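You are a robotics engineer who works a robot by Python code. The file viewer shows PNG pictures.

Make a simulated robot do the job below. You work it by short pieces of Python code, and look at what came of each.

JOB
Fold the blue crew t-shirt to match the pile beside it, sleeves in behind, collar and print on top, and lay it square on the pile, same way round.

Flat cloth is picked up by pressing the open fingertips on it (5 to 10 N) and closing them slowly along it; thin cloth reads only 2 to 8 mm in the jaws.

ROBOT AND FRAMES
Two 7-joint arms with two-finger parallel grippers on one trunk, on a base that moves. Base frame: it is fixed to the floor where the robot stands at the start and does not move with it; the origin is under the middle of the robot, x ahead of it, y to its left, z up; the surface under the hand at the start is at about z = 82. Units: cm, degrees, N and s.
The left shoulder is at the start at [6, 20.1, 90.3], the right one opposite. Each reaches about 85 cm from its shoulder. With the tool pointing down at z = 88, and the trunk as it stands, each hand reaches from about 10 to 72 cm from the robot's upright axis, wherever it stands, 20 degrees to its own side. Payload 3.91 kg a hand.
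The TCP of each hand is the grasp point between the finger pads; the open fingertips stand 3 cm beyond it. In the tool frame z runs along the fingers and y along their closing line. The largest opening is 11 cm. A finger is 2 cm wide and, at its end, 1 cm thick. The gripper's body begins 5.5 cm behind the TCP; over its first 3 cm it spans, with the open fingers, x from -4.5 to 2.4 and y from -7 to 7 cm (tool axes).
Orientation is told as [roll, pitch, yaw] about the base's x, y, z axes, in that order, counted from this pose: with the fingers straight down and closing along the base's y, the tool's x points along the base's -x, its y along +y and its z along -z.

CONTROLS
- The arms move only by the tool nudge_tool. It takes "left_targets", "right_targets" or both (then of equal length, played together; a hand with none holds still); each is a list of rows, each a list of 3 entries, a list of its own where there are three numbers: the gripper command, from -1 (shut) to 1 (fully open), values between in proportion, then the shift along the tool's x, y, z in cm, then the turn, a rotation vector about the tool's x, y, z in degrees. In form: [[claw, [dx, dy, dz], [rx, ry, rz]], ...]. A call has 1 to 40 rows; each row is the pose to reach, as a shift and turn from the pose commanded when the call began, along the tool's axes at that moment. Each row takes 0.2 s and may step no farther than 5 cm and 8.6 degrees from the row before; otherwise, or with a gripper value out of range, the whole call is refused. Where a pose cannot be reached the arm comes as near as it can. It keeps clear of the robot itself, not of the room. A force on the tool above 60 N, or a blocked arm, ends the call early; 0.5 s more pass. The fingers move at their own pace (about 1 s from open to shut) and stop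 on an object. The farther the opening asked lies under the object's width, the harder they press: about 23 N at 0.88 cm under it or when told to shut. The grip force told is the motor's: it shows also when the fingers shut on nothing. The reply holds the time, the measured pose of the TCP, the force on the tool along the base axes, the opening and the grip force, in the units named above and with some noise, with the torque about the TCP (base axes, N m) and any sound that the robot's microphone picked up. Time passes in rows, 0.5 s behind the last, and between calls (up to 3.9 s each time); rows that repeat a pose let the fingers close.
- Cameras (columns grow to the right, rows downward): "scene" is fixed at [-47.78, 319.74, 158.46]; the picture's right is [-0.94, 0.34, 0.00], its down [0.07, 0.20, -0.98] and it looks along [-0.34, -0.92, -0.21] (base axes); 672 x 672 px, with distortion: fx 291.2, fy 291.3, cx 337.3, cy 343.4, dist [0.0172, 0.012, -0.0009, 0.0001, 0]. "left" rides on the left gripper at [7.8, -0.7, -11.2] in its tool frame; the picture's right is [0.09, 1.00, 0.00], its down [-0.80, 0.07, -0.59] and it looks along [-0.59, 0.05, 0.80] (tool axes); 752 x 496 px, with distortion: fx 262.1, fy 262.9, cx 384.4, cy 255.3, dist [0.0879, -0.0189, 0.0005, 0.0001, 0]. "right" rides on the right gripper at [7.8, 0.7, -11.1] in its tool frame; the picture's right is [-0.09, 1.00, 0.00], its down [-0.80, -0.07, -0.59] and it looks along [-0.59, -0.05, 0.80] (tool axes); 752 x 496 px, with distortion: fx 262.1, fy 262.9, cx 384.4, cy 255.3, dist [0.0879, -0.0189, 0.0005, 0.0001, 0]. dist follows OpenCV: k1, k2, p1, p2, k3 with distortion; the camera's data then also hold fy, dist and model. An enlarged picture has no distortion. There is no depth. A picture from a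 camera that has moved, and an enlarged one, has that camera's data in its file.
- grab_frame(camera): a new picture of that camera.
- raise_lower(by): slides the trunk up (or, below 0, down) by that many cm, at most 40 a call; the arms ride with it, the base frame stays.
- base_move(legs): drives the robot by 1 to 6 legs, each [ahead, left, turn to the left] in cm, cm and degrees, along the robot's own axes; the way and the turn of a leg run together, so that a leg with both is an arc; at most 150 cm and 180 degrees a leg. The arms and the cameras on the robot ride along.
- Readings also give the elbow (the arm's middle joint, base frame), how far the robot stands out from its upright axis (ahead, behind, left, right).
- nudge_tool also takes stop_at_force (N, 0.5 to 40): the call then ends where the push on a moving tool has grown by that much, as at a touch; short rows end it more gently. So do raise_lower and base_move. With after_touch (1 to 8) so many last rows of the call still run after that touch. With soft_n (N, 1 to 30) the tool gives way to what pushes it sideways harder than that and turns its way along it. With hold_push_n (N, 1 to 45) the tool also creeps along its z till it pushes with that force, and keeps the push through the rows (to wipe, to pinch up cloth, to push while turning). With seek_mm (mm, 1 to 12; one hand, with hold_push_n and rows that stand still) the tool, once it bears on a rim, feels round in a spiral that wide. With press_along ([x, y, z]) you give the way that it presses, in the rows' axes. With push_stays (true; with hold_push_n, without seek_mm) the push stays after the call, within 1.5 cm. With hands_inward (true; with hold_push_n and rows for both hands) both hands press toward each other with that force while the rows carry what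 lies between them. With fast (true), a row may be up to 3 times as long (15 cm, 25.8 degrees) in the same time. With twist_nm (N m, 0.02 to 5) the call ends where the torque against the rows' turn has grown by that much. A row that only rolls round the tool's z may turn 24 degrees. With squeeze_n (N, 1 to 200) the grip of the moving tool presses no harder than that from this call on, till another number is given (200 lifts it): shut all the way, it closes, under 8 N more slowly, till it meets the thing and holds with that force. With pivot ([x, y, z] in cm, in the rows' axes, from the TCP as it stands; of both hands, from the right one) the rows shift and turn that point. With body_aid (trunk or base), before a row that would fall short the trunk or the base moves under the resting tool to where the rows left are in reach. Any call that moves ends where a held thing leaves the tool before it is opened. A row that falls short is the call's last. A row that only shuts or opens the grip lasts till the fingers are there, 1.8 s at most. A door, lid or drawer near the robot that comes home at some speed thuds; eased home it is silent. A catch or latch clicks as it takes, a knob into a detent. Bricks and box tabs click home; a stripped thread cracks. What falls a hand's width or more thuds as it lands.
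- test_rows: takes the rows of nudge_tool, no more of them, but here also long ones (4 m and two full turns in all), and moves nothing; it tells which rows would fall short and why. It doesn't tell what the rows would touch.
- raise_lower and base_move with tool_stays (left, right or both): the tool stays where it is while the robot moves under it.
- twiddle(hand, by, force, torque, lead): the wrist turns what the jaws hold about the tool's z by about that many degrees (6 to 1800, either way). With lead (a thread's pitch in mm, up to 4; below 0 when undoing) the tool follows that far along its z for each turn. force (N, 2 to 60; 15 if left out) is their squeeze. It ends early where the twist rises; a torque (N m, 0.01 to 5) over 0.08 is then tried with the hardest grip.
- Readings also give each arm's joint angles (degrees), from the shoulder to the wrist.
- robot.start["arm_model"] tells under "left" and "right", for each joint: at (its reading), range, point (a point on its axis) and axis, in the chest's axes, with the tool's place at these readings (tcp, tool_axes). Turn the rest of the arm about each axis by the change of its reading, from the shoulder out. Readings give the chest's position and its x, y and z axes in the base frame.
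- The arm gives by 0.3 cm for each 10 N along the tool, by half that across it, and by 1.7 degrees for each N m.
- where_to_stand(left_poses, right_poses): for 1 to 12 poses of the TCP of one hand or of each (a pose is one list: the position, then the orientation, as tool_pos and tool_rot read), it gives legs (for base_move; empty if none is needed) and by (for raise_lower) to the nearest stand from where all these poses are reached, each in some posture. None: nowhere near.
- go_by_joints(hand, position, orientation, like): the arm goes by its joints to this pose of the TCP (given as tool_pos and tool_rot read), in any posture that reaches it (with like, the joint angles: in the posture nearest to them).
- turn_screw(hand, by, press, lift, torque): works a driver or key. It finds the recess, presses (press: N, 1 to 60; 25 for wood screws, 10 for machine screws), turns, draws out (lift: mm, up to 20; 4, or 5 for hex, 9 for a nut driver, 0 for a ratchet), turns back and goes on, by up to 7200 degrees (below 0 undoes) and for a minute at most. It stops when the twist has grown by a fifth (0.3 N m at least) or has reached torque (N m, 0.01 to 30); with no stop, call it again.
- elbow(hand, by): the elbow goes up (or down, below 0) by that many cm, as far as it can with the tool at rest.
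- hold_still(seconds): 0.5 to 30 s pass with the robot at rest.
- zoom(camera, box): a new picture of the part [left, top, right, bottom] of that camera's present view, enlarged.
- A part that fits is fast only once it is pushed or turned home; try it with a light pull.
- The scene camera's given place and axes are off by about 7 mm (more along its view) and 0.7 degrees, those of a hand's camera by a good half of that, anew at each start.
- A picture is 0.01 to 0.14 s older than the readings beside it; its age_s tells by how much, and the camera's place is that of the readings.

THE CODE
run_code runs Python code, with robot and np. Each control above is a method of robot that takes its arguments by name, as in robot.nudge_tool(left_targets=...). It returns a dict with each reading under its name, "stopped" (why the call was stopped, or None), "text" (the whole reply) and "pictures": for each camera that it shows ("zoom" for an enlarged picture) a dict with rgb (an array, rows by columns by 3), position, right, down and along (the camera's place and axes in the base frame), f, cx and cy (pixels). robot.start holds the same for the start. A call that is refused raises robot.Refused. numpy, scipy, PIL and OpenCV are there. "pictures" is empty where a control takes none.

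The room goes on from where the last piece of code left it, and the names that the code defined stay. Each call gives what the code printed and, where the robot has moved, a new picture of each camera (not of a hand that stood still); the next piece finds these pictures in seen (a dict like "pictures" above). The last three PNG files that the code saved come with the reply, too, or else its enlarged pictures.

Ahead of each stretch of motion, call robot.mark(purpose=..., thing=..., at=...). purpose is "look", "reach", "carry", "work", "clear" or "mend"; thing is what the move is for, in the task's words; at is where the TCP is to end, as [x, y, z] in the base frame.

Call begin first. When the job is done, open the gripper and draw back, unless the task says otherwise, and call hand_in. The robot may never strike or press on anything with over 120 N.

Request:
begin()

```text
The code runs in /workdir/runs/start0.
clock: 0.0
left_tool_pos: [44.35, 28.77, 113.6]
left_tool_rot: [0.0, 0.2, -0.1]
left_wrist_force: [0.0, 0.0, 0.0]
left_moment: [0.0, 0.0, 0.0]
left_opening: 11.0
left_finger_force: 0.0
left_joint angles: [-8.6, 17.3, 2.9, 50.2, -22.7, 115.0, 2.1]
left_elbow: [15.9, 29.8, 121.1]
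right_tool_pos: [36.05, -10.97, 114.47]
right_tool_rot: [0.1, 0.0, 0.0]
right_wrist_force: [0.0, 0.0, 0.0]
right_moment: [0.0, 0.0, 0.0]
right_opening: 11.0
right_finger_force: 0.0
right_joint angles: [-29.2, 13.3, 12.8, 65.8, -19.4, 113.7, 36.1]
right_elbow: [12.8, -27.9, 122.5]
trunk travel left (down, up): [-34.7, 24.3]
robot x, y, heading: [0.03, 0.14, 0.1]
stands out: [49.0, 29.0, 37.0, 36.0]
chest position: [0.14, 0.03, 90.24]
chest axes: [[1.0, 0.0, -0.0015], [0.0, 1.0, -0.0003], [0.0015, 0.0003, 1.0]]
at 0 s; pictures: scene, right, left
```

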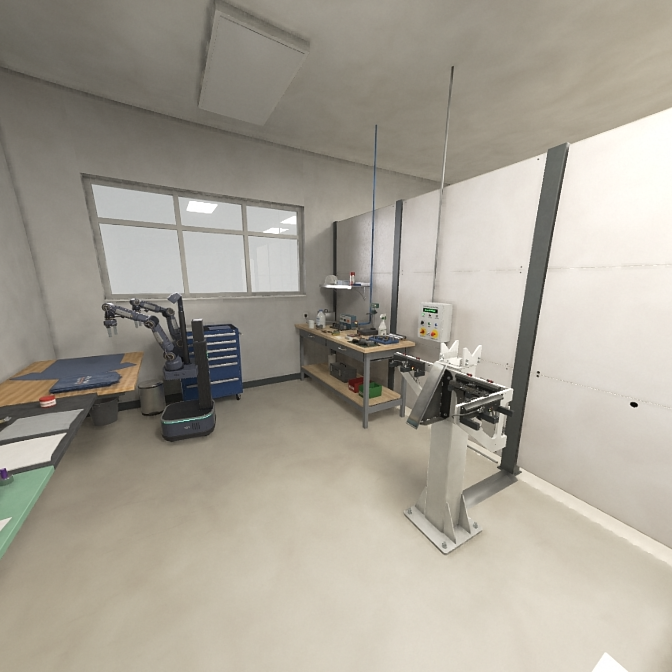

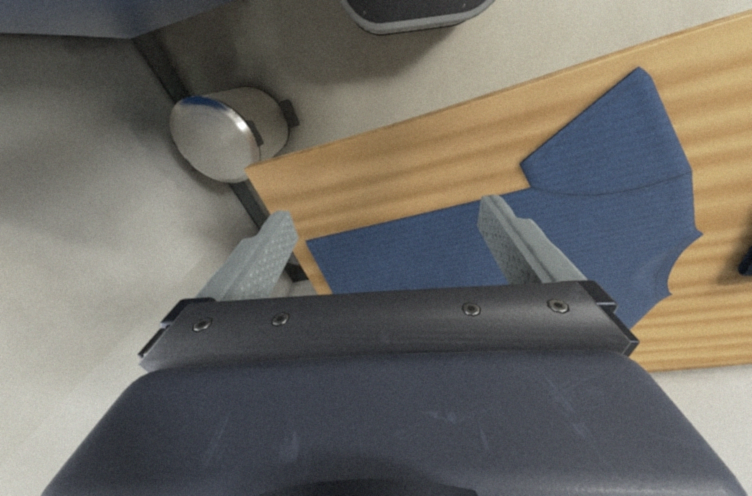

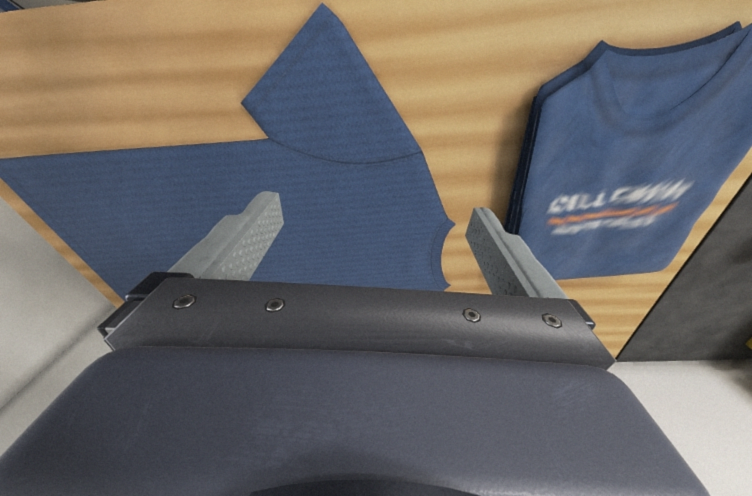

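```python
import cv2, json
from PIL import Image
print(robot.start.keys())
for k,v in robot.start['pictures'].items():
    print(k,{a:b for a,b in v.items() if a!='rgb'})
print(robot.start['arm_model'])
z=robot.zoom(camera='scene',box=[0,320,170,440])
print(z['text'])
Image.fromarray(z['pictures']['zoom']['rgb']).save('z_scene.png')
zs=z['pictures']['zoom']
print({a:b for a,b in zs.items() if a!='rgb'})
```

```text
dict_keys(['stopped', 'text', 'clock', 'left_tool_pos', 'left_tool_rot', 'left_wrist_force', 'left_moment', 'left_opening', 'left_finger_force', 'left_joint angles', 'left_elbow', 'right_tool_pos', 'right_tool_rot', 'right_wrist_force', 'right_moment', 'right_opening', 'right_finger_force', 'right_joint angles', 'right_elbow', 'trunk travel left (down, up)', 'robot x, y, heading', 'stands out', 'chest position', 'chest axes', 'pictures', 'arm_model'])
scene {'position': array([-47.78, 319.74, 158.46]), 'right': array([-0.9394,  0.3428,  0.    ]), 'down': array([ 0.0724,  0.1983, -0.9775]), 'along': array([-0.3351, -0.9182, -0.2111]), 'f': 291.2, 'cx': 337.3, 'cy': 343.4, 'fy': 291.3, 'dist': array([ 0.0172,  0.012 , -0.0009,  0.0001,  0.    ]), 'model': 'radial', 'age_s': 0.047}
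right {'position': array([ 28.2 , -10.44, 125.54]), 'right': array([0.0883, 0.9961, 0.0027]), 'down': array([ 0.8011, -0.0727,  0.5943]), 'along': array([ 0.5922, -0.0502, -0.8043]), 'f': 262.1, 'cx': 384.4, 'cy': 255.3, 'fy': 262.9, 'dist': array([ 0.0879, -0.0189,  0.0005,  0.0001,  0.    ]), 'model': 'radial', 'age_s': 0.026}
left {'position': array([ 36.59,  28.1 , 124.78]), 'right': array([-0.0863,  0.9963,  0.0019]), 'down': array([0.8034, 0.0684, 0.5915]), 'along': array([ 0.5892,  0.0527, -0.8064]), 'f': 262.1, 'cx': 384.4, 'cy': 255.3, 'fy': 262.9, 'dist': array([ 0.0879, -0.0189,  0.0005,  0.0001,  0.    ]), 'model': 'radial', 'age_s': 0.026}
{'left': {'at': [-8.6, 17.29, 2.89, 50.22, -22.73, 114.96, 2.07], 'range': [[-129.0, 129.0], [-84.0, 118.0], [-147.0, 147.0], [2.0, 152.0], [-164.0, 164.0], [-115.0, 115.0], [-172.0, 172.0]], 'point': [[5.89, 14.6, -15.08], [5.86, 20.11, 0.04], [8.83, 23.01, 9.29], [15.75, 29.76, 30.89], [24.8, 29.41, 35.1], [44.02, 28.68, 44.04], [44.02, 28.69, 37.04]], 'axis': [[-0.0014, 0.3426, 0.9395], [0.15, 0.9289, -0.3385], [-0.2925, -0.2854, -0.9127], [0.1975, 0.9158, -0.3496], [-0.9062, 0.0345, -0.4215], [0.0377, 0.9993, 0.0008], [0.0006, -0.0009, 1.0]], 'slides': [False, False, False, False, False, False, False], 'tcp': [44.01, 28.7, 23.54], 'tool_axes': [[-1.0, 0.0015, 0.0006], [0.0015, 1.0, 0.0009], [-0.0006, 0.0009, -1.0]]}, 'right': {'at': [-29.19, 13.28, 12.83, 65.85, -19.37, 113.65, 36.13], 'range': [[-129.0, 129.0], [-84.0, 118.0], [-147.0, 147.0], [2.0, 152.0], [-164.0, 164.0], [-115.0, 115.0], [-172.0, 172.0]], 'point': [[5.89, -14.65, -15.09], [5.86, -20.17, 0.02], [7.88, -22.49, 9.69], [12.6, -27.9, 32.23], [19.97, -22.52, 36.27], [35.64, -11.08, 44.85], [35.66, -11.07, 37.85]], 'axis': [[0.0014, 0.3432, -0.9393], [-0.4881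, 0.82, 0.2989], [0.1991, -0.2288, 0.9529], [-0.6646, 0.6831, 0.3029], [0.7386, 0.5393, 0.4045], [-0.5895, 0.8078, -0.0005], [0.0032, 0.0018, -1.0]], 'slides': [False, False, False, False, False, False, False], 'tcp': [35.71, -11.04, 24.35], 'tool_axes': [[-1.0, 0.0002, -0.0032], [0.0002, 1.0, 0.0018], [0.0032, 0.0018, -1.0]]}}
4.24 times; it has an f, cx and cy of its own
{'position': array([-47.78, 319.74, 158.46]), 'right': array([-0.9394,  0.3428,  0.    ]), 'down': array([ 0.0724,  0.1983, -0.9775]), 'along': array([-0.3351, -0.9182, -0.2111]), 'f': 1234.8, 'cx': 1375.2, 'cy': 181.9, 'age_s': 0.047}
at 0 s; pictures: z_scene.png
```

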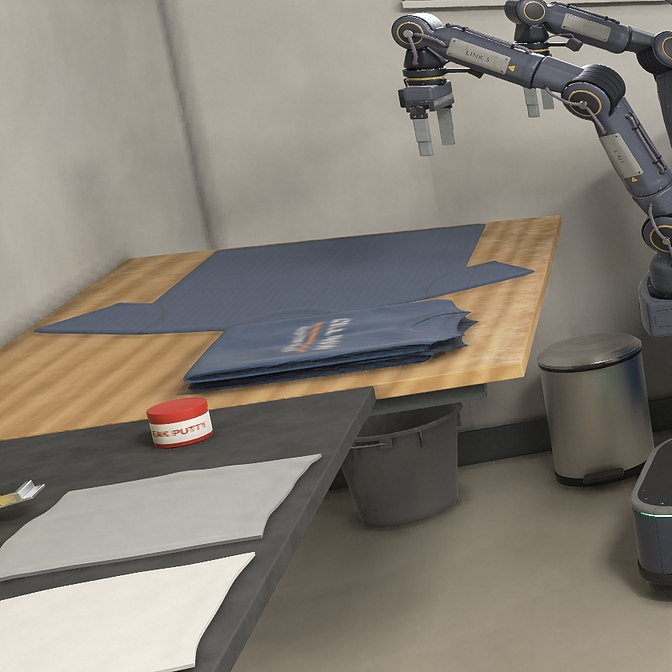

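```python
def project(p,P):
    P=np.asarray(P,float); d=P-p['position']
    x=d@p['right']; y=d@p['down']; zz=d@p['along']
    a=x/zz; b=y/zz
    if 'dist' in p and p['dist'] is not None:
        k1,k2,p1,p2,k3=p['dist']; r2=a*a+b*b
        rad=1+k1*r2+k2*r2*r2+k3*r2**3
        a2=a*rad+2*p1*a*b+p2*(r2+2*a*a); b2=b*rad+p1*(r2+2*b*b)+2*p2*a*b
        bad=(r2>3.2)
        a=np.where(bad,1e3,a2);b=b2
    u=p['f']*a+p['cx']; v=p.get('fy',p['f'])*b+p['cy']
    u=np.where(zz>0,u,-1e4)
    return u,v
def ray(p,u,v):
    K=np.array([[p['f'],0,p['cx']],[0,p.get('fy',p['f']),p['cy']],[0,0,1]])
    if 'dist' in p and p['dist'] is not None:
        ab=cv2.undistortPointsIter(np.array([[[u,v]]],float),K,np.array(p['dist'],float),None,None,(3,100,1e-9))[0,0]
    else: ab=np.array([(u-p['cx'])/K[0,0],(v-p['cy'])/K[1,1]])
    d=ab[0]*p['right']+ab[1]*p['down']+p['along']
    return d/np.linalg.norm(d)
def bp(p,u,v,z=82):
    d=ray(p,u,v); t=(z-p['position'][2])/d[2]
    return p['position']+t*d
def ortho(p,z=82,xr=(10,130),yr=(-70,90),s=6,grid=True):
    # picture up = +x, left = +y
    xs=xr[1]-(np.arange(int((xr[1]-xr[0])*s))+.5)/s; ys=yr[1]-(np.arange(int((yr[1]-yr[0])*s))+.5)/s
    X,Y=np.meshgrid(xs,ys,indexing='ij')
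    u,v=project(p,np.stack([X,Y,np.full_like(X,z)],-1))
    im=cv2.remap(p['rgb'],u.astype(np.float32),v.astype(np.float32),cv2.INTER_CUBIC)
    if grid:
        ov=im.copy()
        for x in range(int(np.ceil(xr[0]/10)*10),int(xr[1])+1,10):
            r=int((xr[1]-x)*s); cv2.line(ov,(0,r),(im.shape[1],r),(255,255,255),1)
        for y in range(int(np.ceil(yr[0]/10)*10),int(yr[1])+1,10):
            c=int((yr[1]-y)*s); cv2.line(ov,(c,0),(c,im.shape[0]),(255,255,255),1)
        im=cv2.addWeighted(im,.75,ov,.25,0)
        for x in range(int(np.ceil(xr[0]/10)*10),int(xr[1])+1,10):
            r=int((xr[1]-x)*s); cv2.putText(im,str(x),(2,r-2),0,.4,(255,255,0),1)
        for y in range(int(np.ceil(yr[0]/10)*10),int(yr[1])+1,10):
            c=int((yr[1]-y)*s); cv2.putText(im,str(y),(c+2,12),0,.4,(255,255,0),1)
    return im
def save(im,n): Image.fromarray(im).save(n)
P0=robot.start['pictures']
save(ortho(P0['left']),'o_left.png'); save(ortho(P0['right']),'o_right.png'); save(ortho(zs),'o_scene.png')
```

```text
at 0 s; pictures: o_left.png, o_right.png, o_scene.png
```

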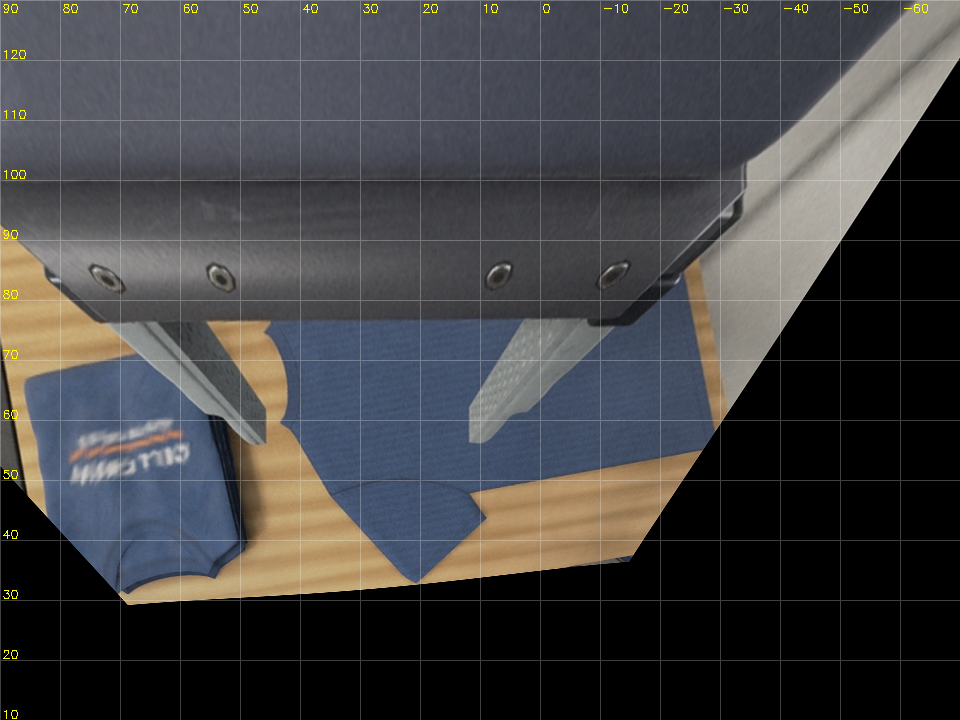

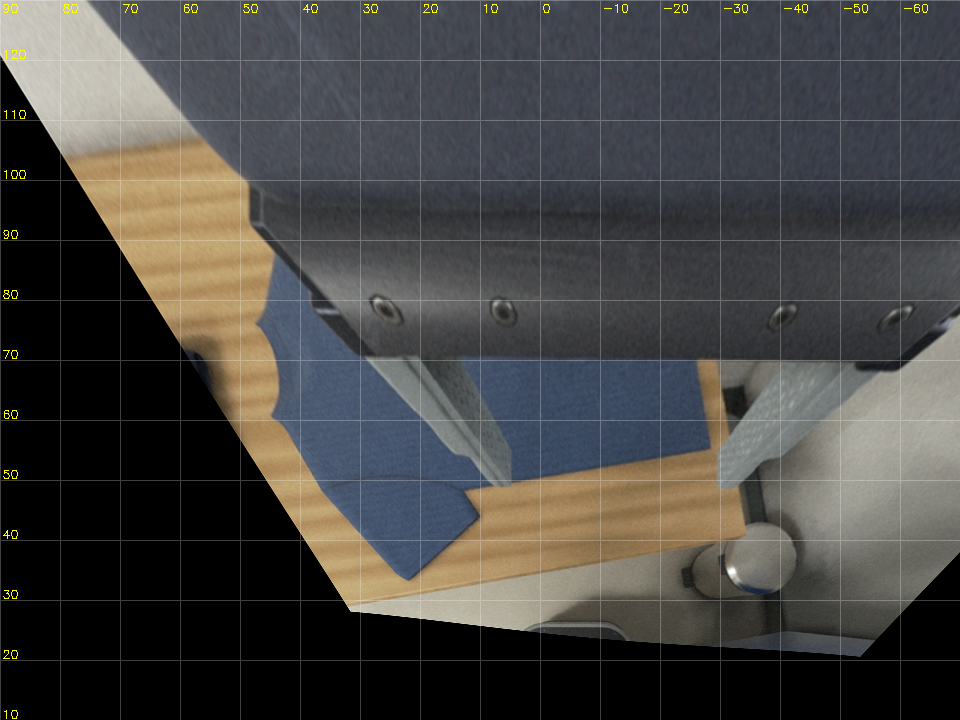

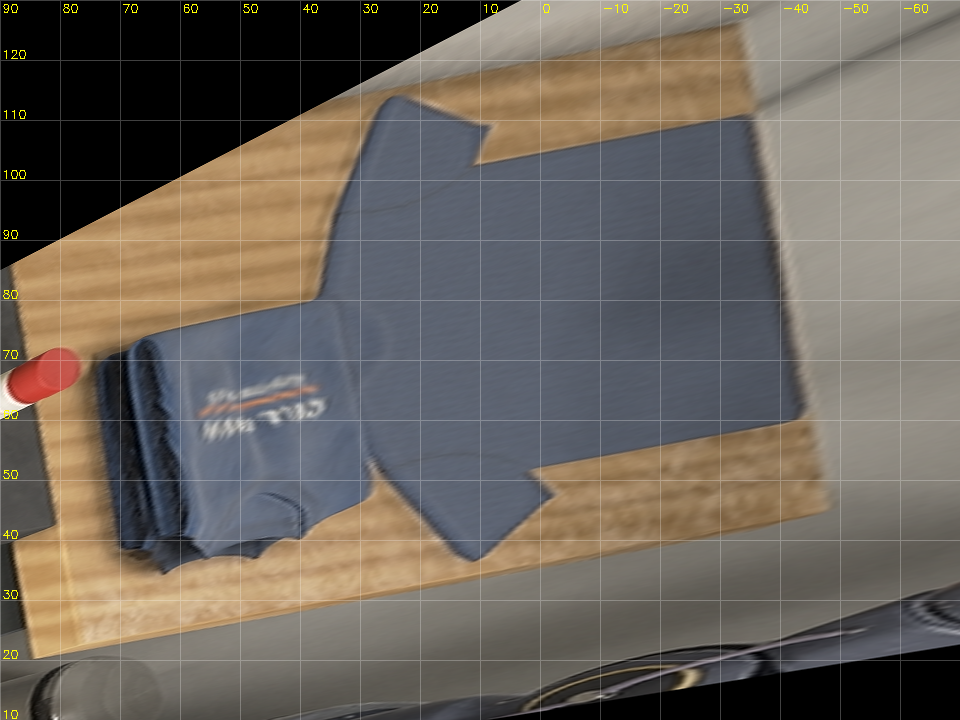

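```python
z1=robot.zoom(camera='scene',box=[90,280,260,450])['pictures']['zoom']; save(z1['rgb'],'z1.png')
z2=robot.zoom(camera='scene',box=[30,325,142,437])['pictures']['zoom']; save(z2['rgb'],'z2.png')
z3=robot.zoom(camera='left',box=[470,0,752,300])['pictures']['zoom']; save(z3['rgb'],'z3.png')
```

```text
at 0 s; pictures: z1.png, z2.png, z3.png
```

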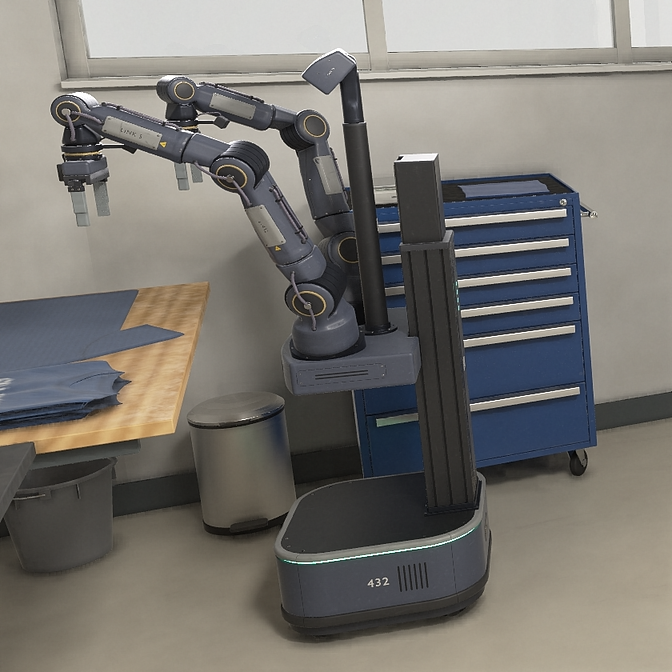

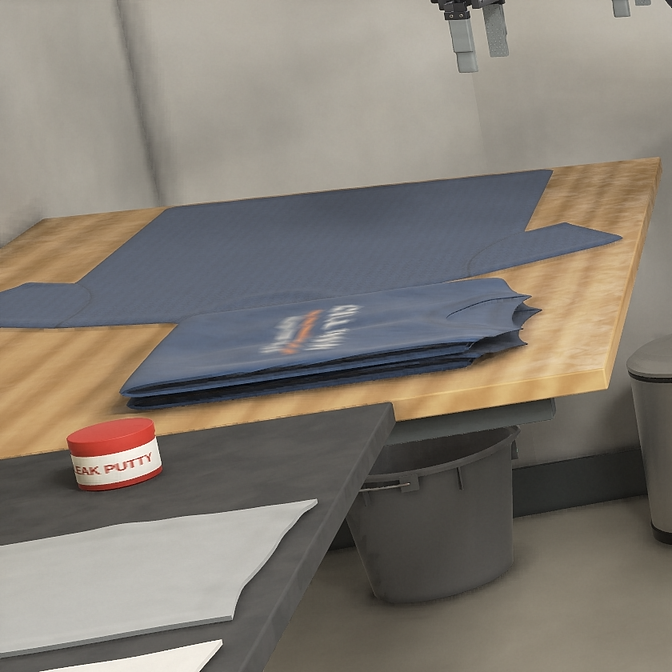

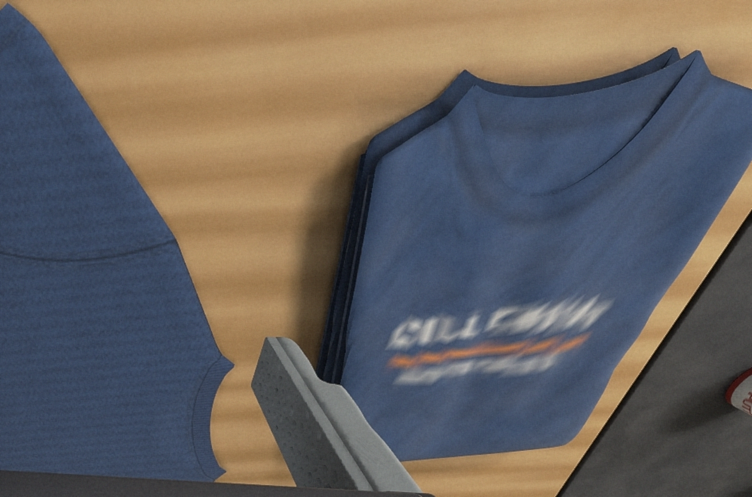

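```python
def tri(obs):
    A=np.zeros((3,3));b=np.zeros(3)
    for p,u,v in obs:
        d=ray(p,u,v);M=np.eye(3)-np.outer(d,d);A+=M;b+=M@p['position']
    X=np.linalg.solve(A,b)
    res=[np.linalg.norm(np.cross(X-p['position'],ray(p,u,v))) for p,u,v in obs]
    return X.round(2),np.round(res,2)
L=P0['left'];R=P0['right']
print('sleeve tip',tri([(L,323,3),(R,641,67)]), tri([(L,323,3),(R,641,67),(z2,623,238)]))
print('sleeve low',tri([(L,241,103),(R,520,163)]),tri([(L,241,103),(R,520,163),(z2,568,222)]))
print('neck near',tri([(L,455,223),(R,704,234)]))
print('neck far',tri([(L,451,288),(R,671,294)]))
print('hem near',tri([(R,306,240),(z2,552,169)]))
print('table corner',tri([(R,245,168),(z2,660,157)]))
print('pile neckR',tri([(z3,473,85),(z2,502,279)]))
print('pile neckL',tri([(z3,697,50),(z2,532,296)]))
print('pile farL',tri([(z3,570,444),(z2,120,392)]))
print('bucket',bp(z2,440,603,0),bp(z2,375,592,0),bp(z2,512,565,0))
print('bin',bp(z1,250,535,0),bp(z1,205,528,0),bp(z1,295,515,0))
print('base',bp(z1,283,622,3),bp(z1,490,590,3))
print('wall',bp(z1,150,505,0),bp(z1,630,425,0))
print('cab',bp(z1,578,476,0))
zr=robot.zoom(camera='right',box=[150,0,500,230])['pictures']['zoom']; save(zr['rgb'],'zr.png')
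zs2=robot.zoom(camera='scene',box=[0,380,170,550])['pictures']['zoom']; save(zs2['rgb'],'zs2.png')
zs3=robot.zoom(camera='scene',box=[0,330,112,442])['pictures']['zoom']; save(zs3['rgb'],'zs3.png')
```

```text
sleeve tip (array([33.04, 21.07, 83.72]), array([0.08, 0.08])) (array([33.21, 21.01, 84.2 ]), array([0.26, 0.29, 0.38]))
sleeve low (array([43.48,  9.54, 83.24]), array([0., 0.])) (array([43.34,  9.51, 84.3 ]), array([0.46, 0.46, 0.45]))
neck near (array([58.84, 42.56, 83.86]), array([0.39, 0.39]))
neck far (array([74.8 , 45.94, 82.98]), array([0.14, 0.14]))
hem near (array([ 54.41, -26.96,  85.04]), array([0.98, 0.98]))
table corner (array([ 40.36, -32.36,  85.05]), array([0.46, 0.46]))
pile neckR (array([36.77, 52.42, 87.87]), array([2.2, 2.2]))
pile neckL (array([32.13, 64.14, 88.52]), array([0.28, 0.28]))
pile farL (array([65.25, 81.97, 86.03]), array([1.1, 1.1]))
bucket [ 90.35070456 -50.91176309   0.        ] [103.41152573 -60.21713375   0.        ] [ 82.99219962 -64.41340137   0.        ]
bin [ 46.51503501 -60.05422464   0.        ] [ 60.61910159 -70.27399718   0.        ] [ 36.39216921 -71.22124658   0.        ]
base [25.43869541  6.66677672  3.        ] [-23.72760038   7.10451681   3.        ]
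wall [ 81.65496285 -95.61118741   0.        ] [ -68.58888908 -117.14249041    0.        ]
cab [-48.41695032 -72.85282524   0.        ]
at 0 s; pictures: zr.png, zs2.png, zs3.png
```

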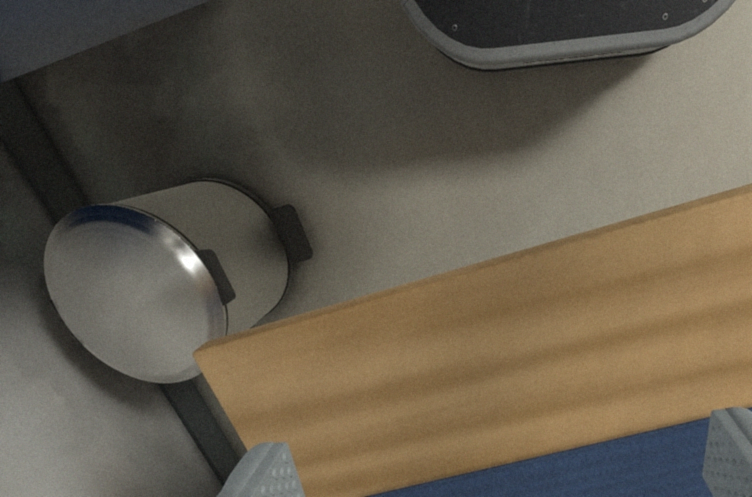

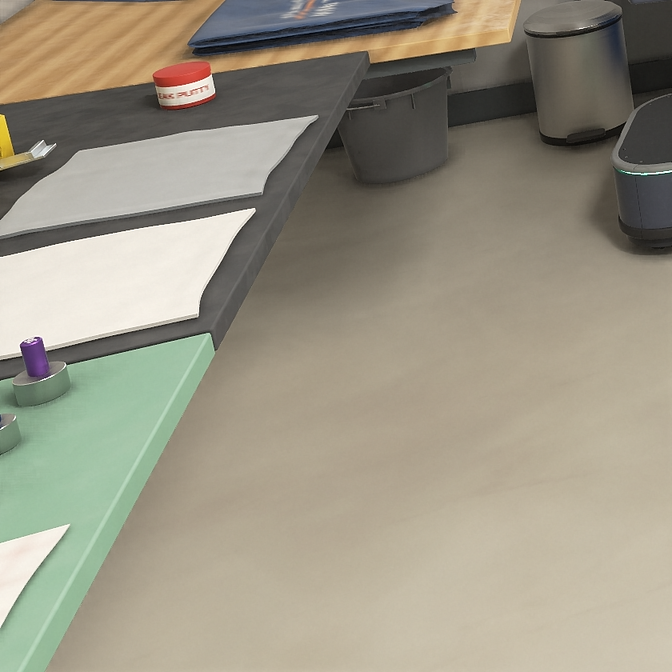

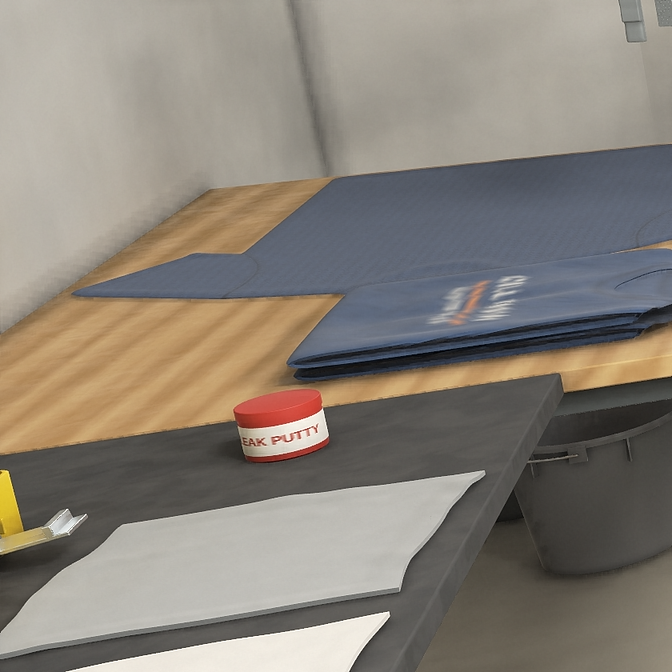

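```python
z4=robot.zoom(camera='scene',box=[135,320,247,432])['pictures']['zoom']
z5=robot.zoom(camera='scene',box=[90,280,202,392])['pictures']['zoom']
def mark_pts(p,pts,col=(255,0,0)):
    im=p['rgb'].copy()
    for P in pts:
        u,v=project(p,np.array(P,float)); cv2.drawMarker(im,(int(round(float(u))),int(round(float(v)))),col,cv2.MARKER_CROSS,9,1)
    return im
ch=np.array(robot.start['chest position']);CA=np.array(robot.start['chest axes'])
pts=[]
for s in ('left','right'):
    for q in robot.start['arm_model'][s]['point']: pts.append(ch+np.array(q)@CA)
    t=np.array(robot.start[s+'_tool_pos'])
    pts+= [t+[0,6,-3],t+[0,-6,-3]]
save(mark_pts(z5,pts),'a.png'); save(mark_pts(z4,pts),'b.png')
zb=robot.zoom(camera='right',box=[300,0,540,100])['pictures']['zoom']; save(zb['rgb'],'c.png')
```

```text
at 0 s; pictures: a.png, b.png, c.png
```

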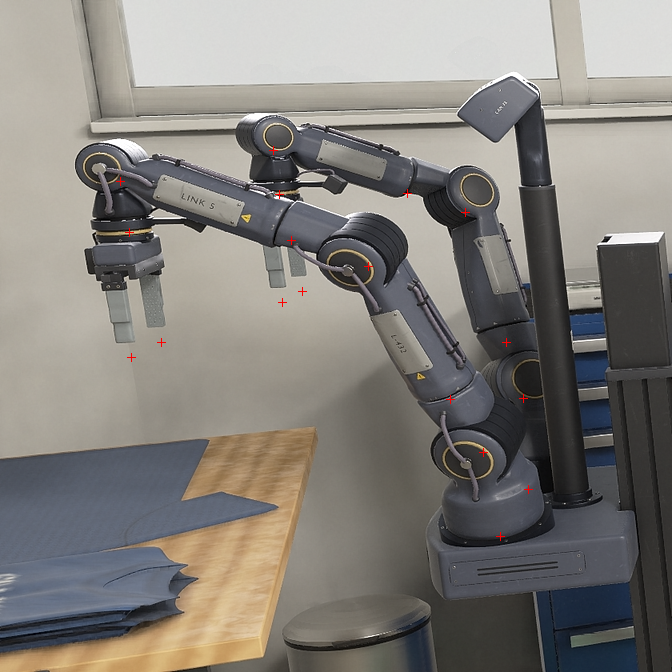

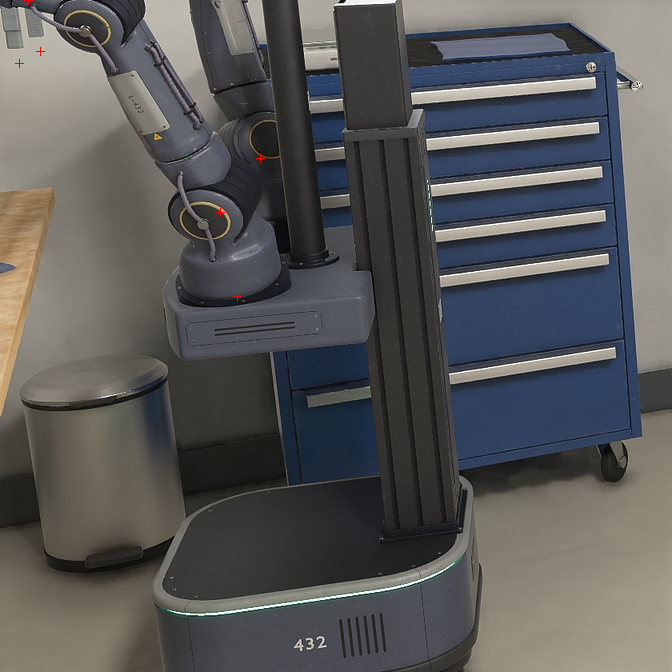

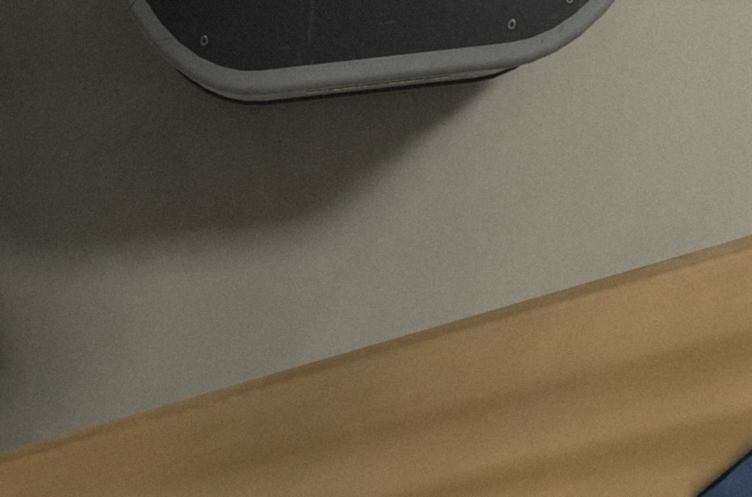

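```python
from scipy.spatial.transform import Rotation as Rot
from scipy.optimize import least_squares
tl=np.array(robot.start['left_tool_pos']);tr=np.array(robot.start['right_tool_pos'])
obs=[(z5,125,342,tl+[0,6,-3]),(z5,156,327,tl+[0,-6,-3]),(z5,279,287,tr+[0,6,-3]),(z5,298,276,tr+[0,-6,-3])]
def adj(p,rv,dp=(0,0,0)):
    q=dict(p);M=Rot.from_rotvec(rv).as_matrix()
    for k in ('right','down','along'): q[k]=M@p[k]
    q['position']=p['position']+np.array(dp)
    return q
def f(x):
    r=[]
    for p,u,v,P in obs:
        a,b=project(adj(p,x),P); r+=[a-u,b-v]
    return np.r_[r,x*60]
srv=least_squares(f,np.zeros(3)).x; print(np.degrees(srv),f(srv).round(1))
S=lambda p:adj(p,srv)
def bpy(p,u,v,y):
    d=ray(p,u,v); t=(y-p['position'][1])/d[1]; return (p['position']+t*d).round(1)
print('plat front-left bottom',bpy(S(z4),183,360,22),'rear',bpy(S(z4),352,342,22),'front',bpy(S(z4),165,325,12),bpy(S(z4),165,325,0), 'top',bpy(S(z4),178,309,22))
print('column front',bpy(S(z4),385,528,7),bpy(S(z4),385,528,0),bpy(S(z4),345,140,7),'rear',bpy(S(z4),463,530,7))
print('base',bpy(S(z4),157,598,15))
print('sleeve tip',tri([(L,323,3),(R,641,67),(S(z2),623,238)]))
print('sleeve low',tri([(L,241,103),(R,520,163),(S(z2),568,222)]))
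print('hem near',tri([(R,306,240),(S(z2),552,169)]))
print('table corner',tri([(R,245,168),(S(z2),660,157)]))
print('pile neckL',tri([(z3,697,50),(S(z2),532,296)]))
print('pile neckR',tri([(z3,473,85),(S(z2),502,279)]))
print('pile low neckR',tri([(z3,466,69),(S(z2),542,310)]),tri([(z3,676,47),(S(z2),528,346)]))
print('pile farL',tri([(z3,570,444),(S(z2),120,392)]))
print('print',tri([(z3,391,363),(S(z2),319,311)]),tri([(z3,586,340),(S(z2),283,354)]))
save(ortho(S(zs3),z=82.6,xr=(20,130),yr=(-50,100)),'a.png')
save(ortho(z3,z=87,xr=(25,75),yr=(40,90),s=16),'b.png')
save(ortho(S(z2),z=87,xr=(25,75),yr=(40,90),s=16),'c.png')
```

```text
[ 0.3259255   0.32795712 -0.01950765] [ 1.  -0.1  0.2 -0.5 -1.4  0.5  0.1  0.2  0.3  0.3 -0. ]
plat front-left bottom [12.7 22.  65.4] rear [-11.2  22.   65.7] front [16.6 12.  68.4] [19.1  0.  64.9] top [12.5 22.  73.7]
column front [-11.5   7.   27.1] [-10.7   0.   24.1] [-11.4   7.   95.7] rear [-23.8   7.   24.8]
base [21.9 15.  23.4]
sleeve tip (array([33.03, 21.34, 82.58]), array([0.48, 0.49, 0.38]))
sleeve low (array([43.42,  9.52, 82.63]), array([0.27, 0.36, 0.46]))
hem near (array([ 55.01, -27.95,  82.54]), array([0.16, 0.16]))
table corner (array([ 40.75, -33.98,  82.16]), array([0.03, 0.03]))
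pile neckL (array([31.63, 65.59, 86.93]), array([0.03, 0.03]))
pile neckR (array([36.39, 53.46, 86.06]), array([1.88, 1.88]))
pile low neckR (array([33.83, 54.57, 81.8 ]), array([0.34, 0.34])) (array([31.27, 69.35, 81.6 ]), array([0.36, 0.36]))
pile farL (array([65.16, 82.84, 84.72]), array([0.27, 0.27]))
print (array([56.43, 57.59, 85.08]), array([0.06, 0.06])) (array([52.98, 75.46, 85.04]), array([0.56, 0.56]))
at 0 s; pictures: a.png, b.png, c.png
```

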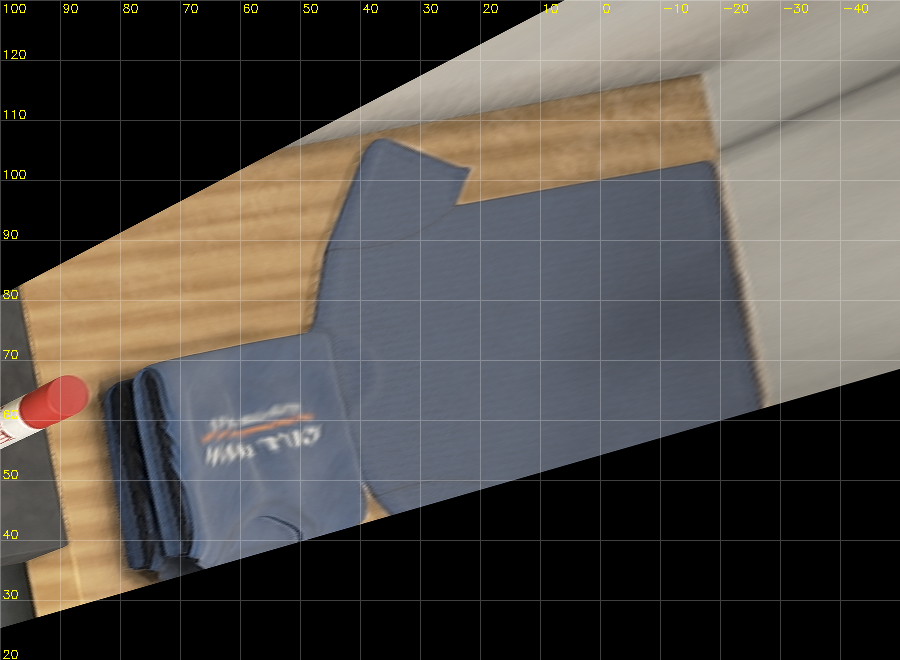

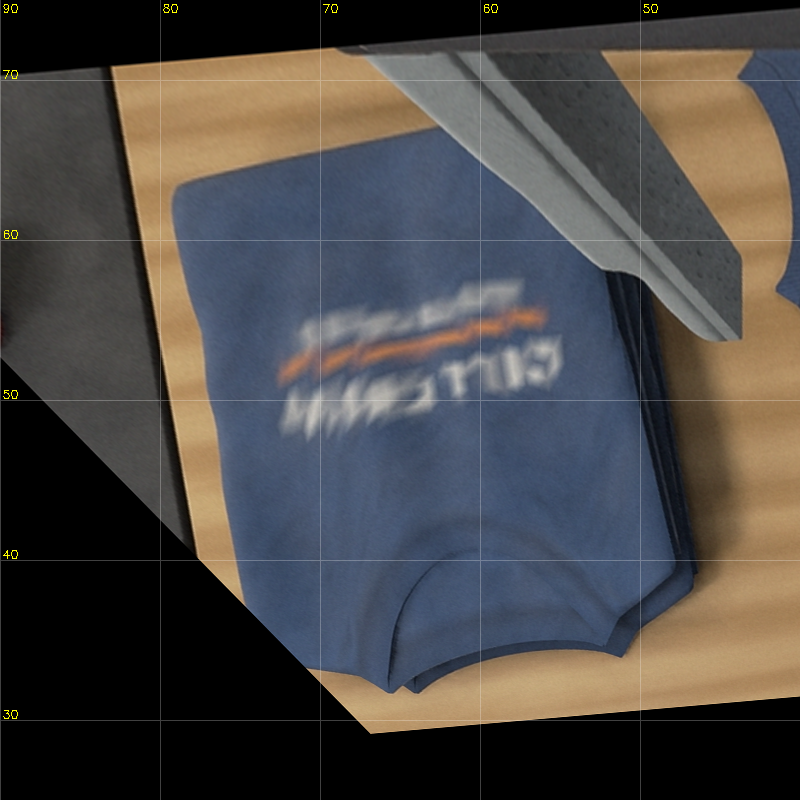

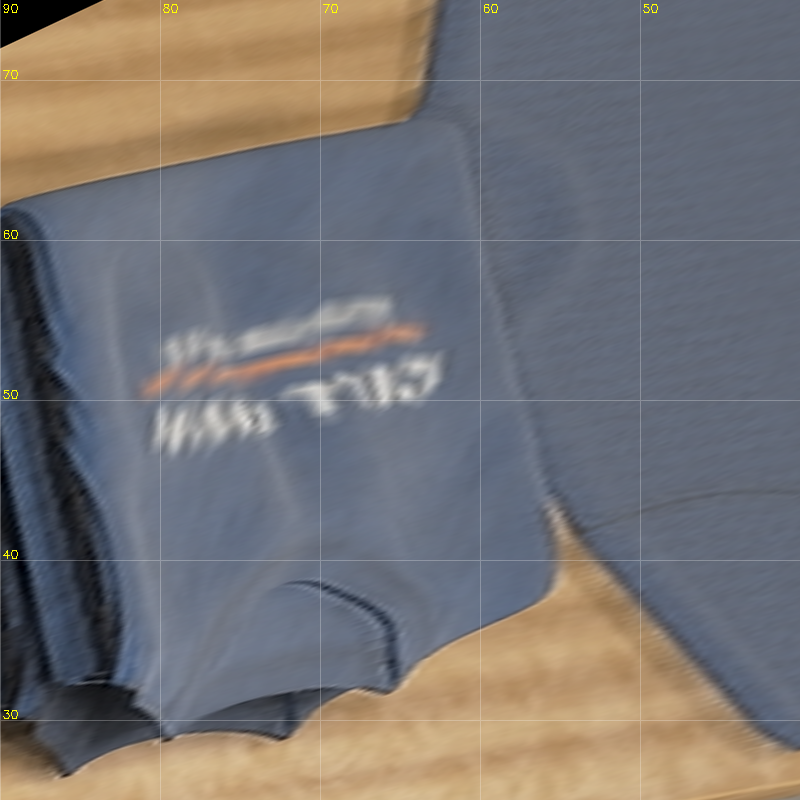

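```python
TH=np.radians(10.0)
A_=np.array([np.cos(TH),np.sin(TH),0]);B_=np.array([-np.sin(TH),np.cos(TH),0]);Z_=np.array([0,0,1.])
def W(a,b,z): return a*A_+b*B_+z*Z_
def AB(P): P=np.asarray(P,float); return np.array([P@A_,P@B_,P[2]])
R0=np.diag([-1.,1,-1])
def Rrpy(rpy): return Rot.from_euler('xyz',rpy,degrees=True).as_matrix()@R0
def rpyR(Rm): return Rot.from_matrix(Rm@R0).as_euler('xyz',degrees=True)
def pose(a,b,z,roll=0,pitch=0,yaw=0): return list(map(float,W(a,b,z)))+[roll,pitch,yaw+10.0]
def orthoT(p,z=82.5,ar=(30,120),br=(-45,80),s=8,grid=True,step=10):
    As=ar[1]-(np.arange(int((ar[1]-ar[0])*s))+.5)/s; Bs=br[1]-(np.arange(int((br[1]-br[0])*s))+.5)/s
    A,B=np.meshgrid(As,Bs,indexing='ij')
    u,v=project(p,A[...,None]*A_+B[...,None]*B_+z*Z_)
    im=cv2.remap(p['rgb'],u.astype(np.float32),v.astype(np.float32),cv2.INTER_CUBIC)
    if grid:
        ov=im.copy()
        ta=range(int(np.ceil(ar[0]/step)*step),int(ar[1])+1,step);tb=range(int(np.ceil(br[0]/step)*step),int(br[1])+1,step)
        for x in ta: r=int((ar[1]-x)*s); cv2.line(ov,(0,r),(im.shape[1],r),(255,255,255),1)
        for y in tb: c=int((br[1]-y)*s); cv2.line(ov,(c,0),(c,im.shape[0]),(255,255,255),1)
        im=cv2.addWeighted(im,.75,ov,.25,0)
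        for x in ta: r=int((ar[1]-x)*s); cv2.putText(im,str(x),(2,r-2),0,.4,(255,255,0),1)
        for y in tb: c=int((br[1]-y)*s); cv2.putText(im,str(y),(c+2,12),0,.4,(255,255,0),1)
    return im
# own arm model for planning
AM=robot.start['arm_model']
def fk(side,q):
    m=AM[side];Rm=np.eye(3);t=np.zeros(3);pts=[]
    for i in range(7):
        ax=np.array(m['axis'][i]);ax=ax/np.linalg.norm(ax);p=np.array(m['point'][i])
        pts.append(Rm@p+t)
        Ri=Rot.from_rotvec(ax*np.radians(q[i]-m['at'][i])).as_matrix()
        t=Rm@(p-Ri@p)+t;Rm=Rm@Ri
    return Rm@np.array(m['tcp'])+t,Rm@np.array(m['tool_axes']).T,np.array(pts)
def ik(side,P,Rm,q0):
    rg=np.array(AM[side]['range'])
    def f(q):
        p,r,_=fk(side,q); return np.r_[p-P,30*Rot.from_matrix(r@Rm.T).as_rotvec(),0.002*(q-q0)]
    s=least_squares(f,np.clip(q0,rg[:,0]+3,rg[:,1]-3),bounds=(rg[:,0]+2,rg[:,1]-2))
    return s.x,np.linalg.norm(s.fun[:6])
def chk(side,stand,poses,q0=None):
    # stand: a,b,heading(rel. table),chest z ; poses in table frame a,b,z,roll,pitch,yaw
    q=np.array(AM[side]['at'] if q0 is None else q0,float);H=Rot.from_euler('z',stand[2],degrees=True).as_matrix();o=np.array([stand[0],stand[1],stand[3]]);out=[]
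    for p in poses:
        q,e=ik(side,H.T@(np.array(p[:3])-o),H.T@Rrpy(p[3:]),q)
        pts=fk(side,q)[2]@H.T+o;out.append(pts)
        print(side,p,'err %.1f'%e,q.round(0),'elbow',pts[3].round(0))
    return out
_=chk('left',(16,-10.5,0,90.2),[(40.5,13.3,85.3,0,0,0),(60,13.3,102,0,10,0),(79,13.3,86.5,0,10,0),(79,13.3,86.5,0,20,0)])
_=chk('right',(16,-10.5,0,90.2),[(51.5,-34,85.3,0,-15,0),(68,-34,86.5,0,35,0)])
_=chk('left',(38,-8,0,114.4),[(108.5,13.3,85.3,0,0,0),(108.5,13.3,85.3,0,-10,0),(70,13.3,86.5,0,-20,0)])
_=chk('right',(38,-8,0,114.4),[(97.5,-34,85.3,0,0,0),(81,-34,86.5,0,-35,0)])
save(orthoT(L),'a.png');save(orthoT(R),'b.png');save(orthoT(S(zs)),'c.png')
```

```text
left (40.5, 13.3, 85.3, 0, 0, 0) err 0.0 [ -6. -12.  -1. 136. -23.  61.  18.] elbow [ 15.  22. 121.]
left (60, 13.3, 102, 0, 10, 0) err 0.0 [ -9.  19.   1.  72. -18. 102.  10.] elbow [ 33.  19. 121.]
left (79, 13.3, 86.5, 0, 10, 0) err 0.0 [ -2.  61.   0.  29. -20. 101.   2.] elbow [ 51.  14. 106.]
left (79, 13.3, 86.5, 0, 20, 0) err 1.6 [ -5.  69. -23.  17.  -0. 113.  -4.] elbow [ 53.  11. 103.]
right (51.5, -34, 85.3, 0, -15, 0) err 0.0 [-11.  -1.  -6. 128. -31.  43.  23.] elbow [ 21. -42. 122.]
right (68, -34, 86.5, 0, 35, 0) err 0.0 [ -7.  55. -15.  48.  -8. 113.   0.] elbow [ 49. -34. 110.]
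left (108.5, 13.3, 85.3, 0, 0, 0) err 0.2 [  4.  95.   3.   4. -23.  80.  -0.] elbow [ 77.  13. 111.]
left (108.5, 13.3, 85.3, 0, -10, 0) err 0.0 [  4.  80.   1.  36. -25.  54.   7.] elbow [ 77.  16. 119.]
left (70, 13.3, 86.5, 0, -20, 0) err 0.0 [-14.  52. -27. 143.  -3. -32.   0.] elbow [ 70.  13. 136.]
right (97.5, -34, 85.3, 0, 0, 0) err 0.0 [ 12.  65.   5.  66. -33.  51.  12.] elbow [ 74. -39. 126.]
right (81, -34, 86.5, 0, -35, 0) err 0.0 [  69.   73.   57.  129. -145.   58.   78.] elbow [ 55. -60. 113.]
at 0 s; pictures: a.png, b.png, c.png
```

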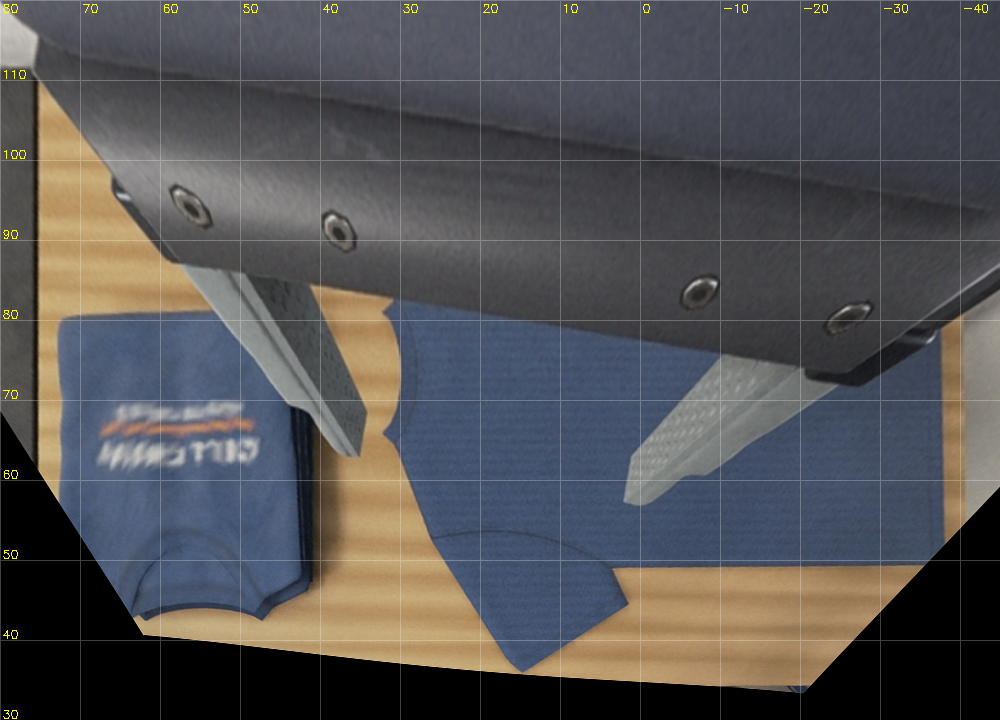

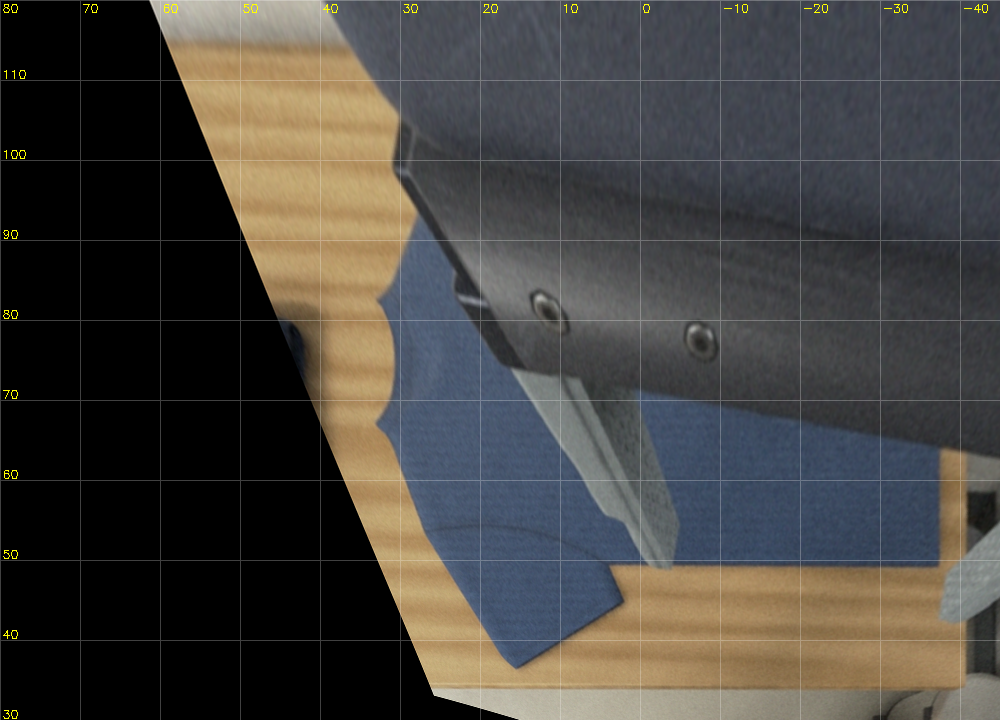

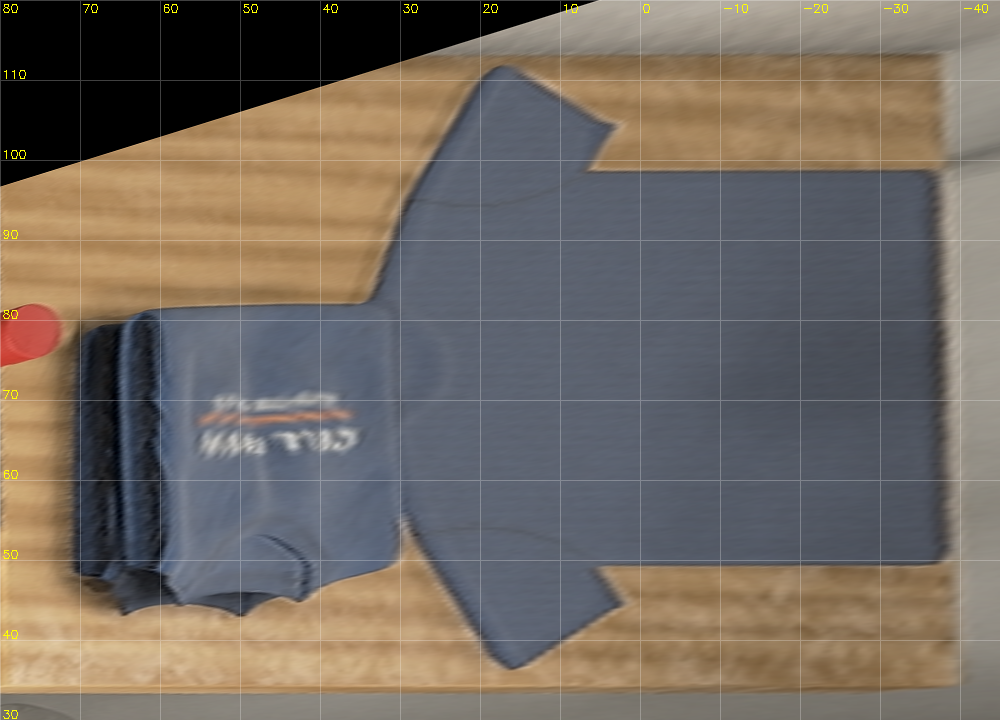

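```python
st=dict(robot.start)
def upd(r):
    global st
    st=r; return r
def brief(r):
    s='t=%.1f stop=%s\n'%(r['clock'],r['stopped'])
    for h in ('left','right'):
        if h+'_tool_pos' in r:
            s+='%s abz %s rot %s F %s open %s grip %s q %s\n'%(h,AB(r[h+'_tool_pos']).round(2),r[h+'_tool_rot'],r[h+'_wrist_force'],r[h+'_opening'],r[h+'_finger_force'],r.get(h+'_joint angles'))
    s+='chest %s base %s'%(AB(r['chest position']).round(1),r['robot x, y, heading'])
    print(s)
def leg_to(a,b,head):
    x,y,h=st['robot x, y, heading'];d=W(a,b,0)[:2]-[x,y];h0=np.radians(h)
    d=np.array([[np.cos(h0),np.sin(h0)],[-np.sin(h0),np.cos(h0)]])@d
    t=np.radians(head+10-h)
    if abs(t)>1e-4:
        V=np.array([[np.sin(t),-(1-np.cos(t))],[1-np.cos(t),np.sin(t)]])/t; d=np.linalg.solve(V,d)
    return [float(d[0]),float(d[1]),float(np.degrees(t))]
lg=leg_to(16,-10.5,0);print(lg)
robot.mark(purpose='reach',thing='near sleeve and hem corner of the blue crew t-shirt',at=list(map(float,W(40.5,13.3,85.3))))
r=upd(robot.base_move(legs=[lg]));print(r['text']);brief(r)
P1={c:robot.grab_frame(camera=c)['pictures'][c] for c in ('left','right')}
save(orthoT(P1['left']),'a.png');save(orthoT(P1['right']),'b.png')
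```

```text
[16.825048046502857, -9.228548764693764, 9.9]
clock: 1.9
left_tool_pos: [56.3, 28.13, 113.6]
left_tool_rot: [0.0, 0.3, 9.7]
left_wrist_force: [0.4, -0.1, 0.0]
left_moment: [0.02, 0.05, 0.0]
left_opening: 11.0
left_finger_force: 0.2
left_joint angles: [-8.6, 17.4, 2.9, 50.1, -22.7, 115.1, 2.1]
left_elbow: [28.1, 24.3, 121.1]
right_tool_pos: [54.93, -12.43, 114.43]
right_tool_rot: [0.0, 0.1, 9.8]
right_wrist_force: [0.2, 0.1, -0.1]
right_moment: [-0.02, 0.02, 0.01]
right_opening: 11.0
right_finger_force: 0.0
right_joint angles: [-29.1, 13.3, 12.8, 65.8, -19.4, 113.7, 36.1]
right_elbow: [34.8, -33.0, 122.5]
trunk travel left (down, up): [-34.7, 24.3]
robot x, y, heading: [17.17, -7.58, 9.7]
stands out: [49.0, 29.0, 36.0, 36.0]
chest position: [17.62, -7.7, 90.24]
chest axes: [[0.9854, 0.1705, -0.0018], [-0.1705, 0.9854, -0.0002], [0.0017, 0.0006, 1.0]]
t=1.9 stop=None
left abz [ 60.33  17.93 113.6 ] rot [0.0, 0.3, 9.7] F [0.4, -0.1, 0.0] open 11.0 grip 0.2 q [-8.6, 17.4, 2.9, 50.1, -22.7, 115.1, 2.1]
right abz [ 51.94 -21.78 114.43] rot [0.0, 0.1, 9.8] F [0.2, 0.1, -0.1] open 11.0 grip 0.0 q [-29.1, 13.3, 12.8, 65.8, -19.4, 113.7, 36.1]
chest [ 16.  -10.6  90.2] base [17.17, -7.58, 9.7]
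at 2 s; pictures: scene, right, left, a.png, b.png
```

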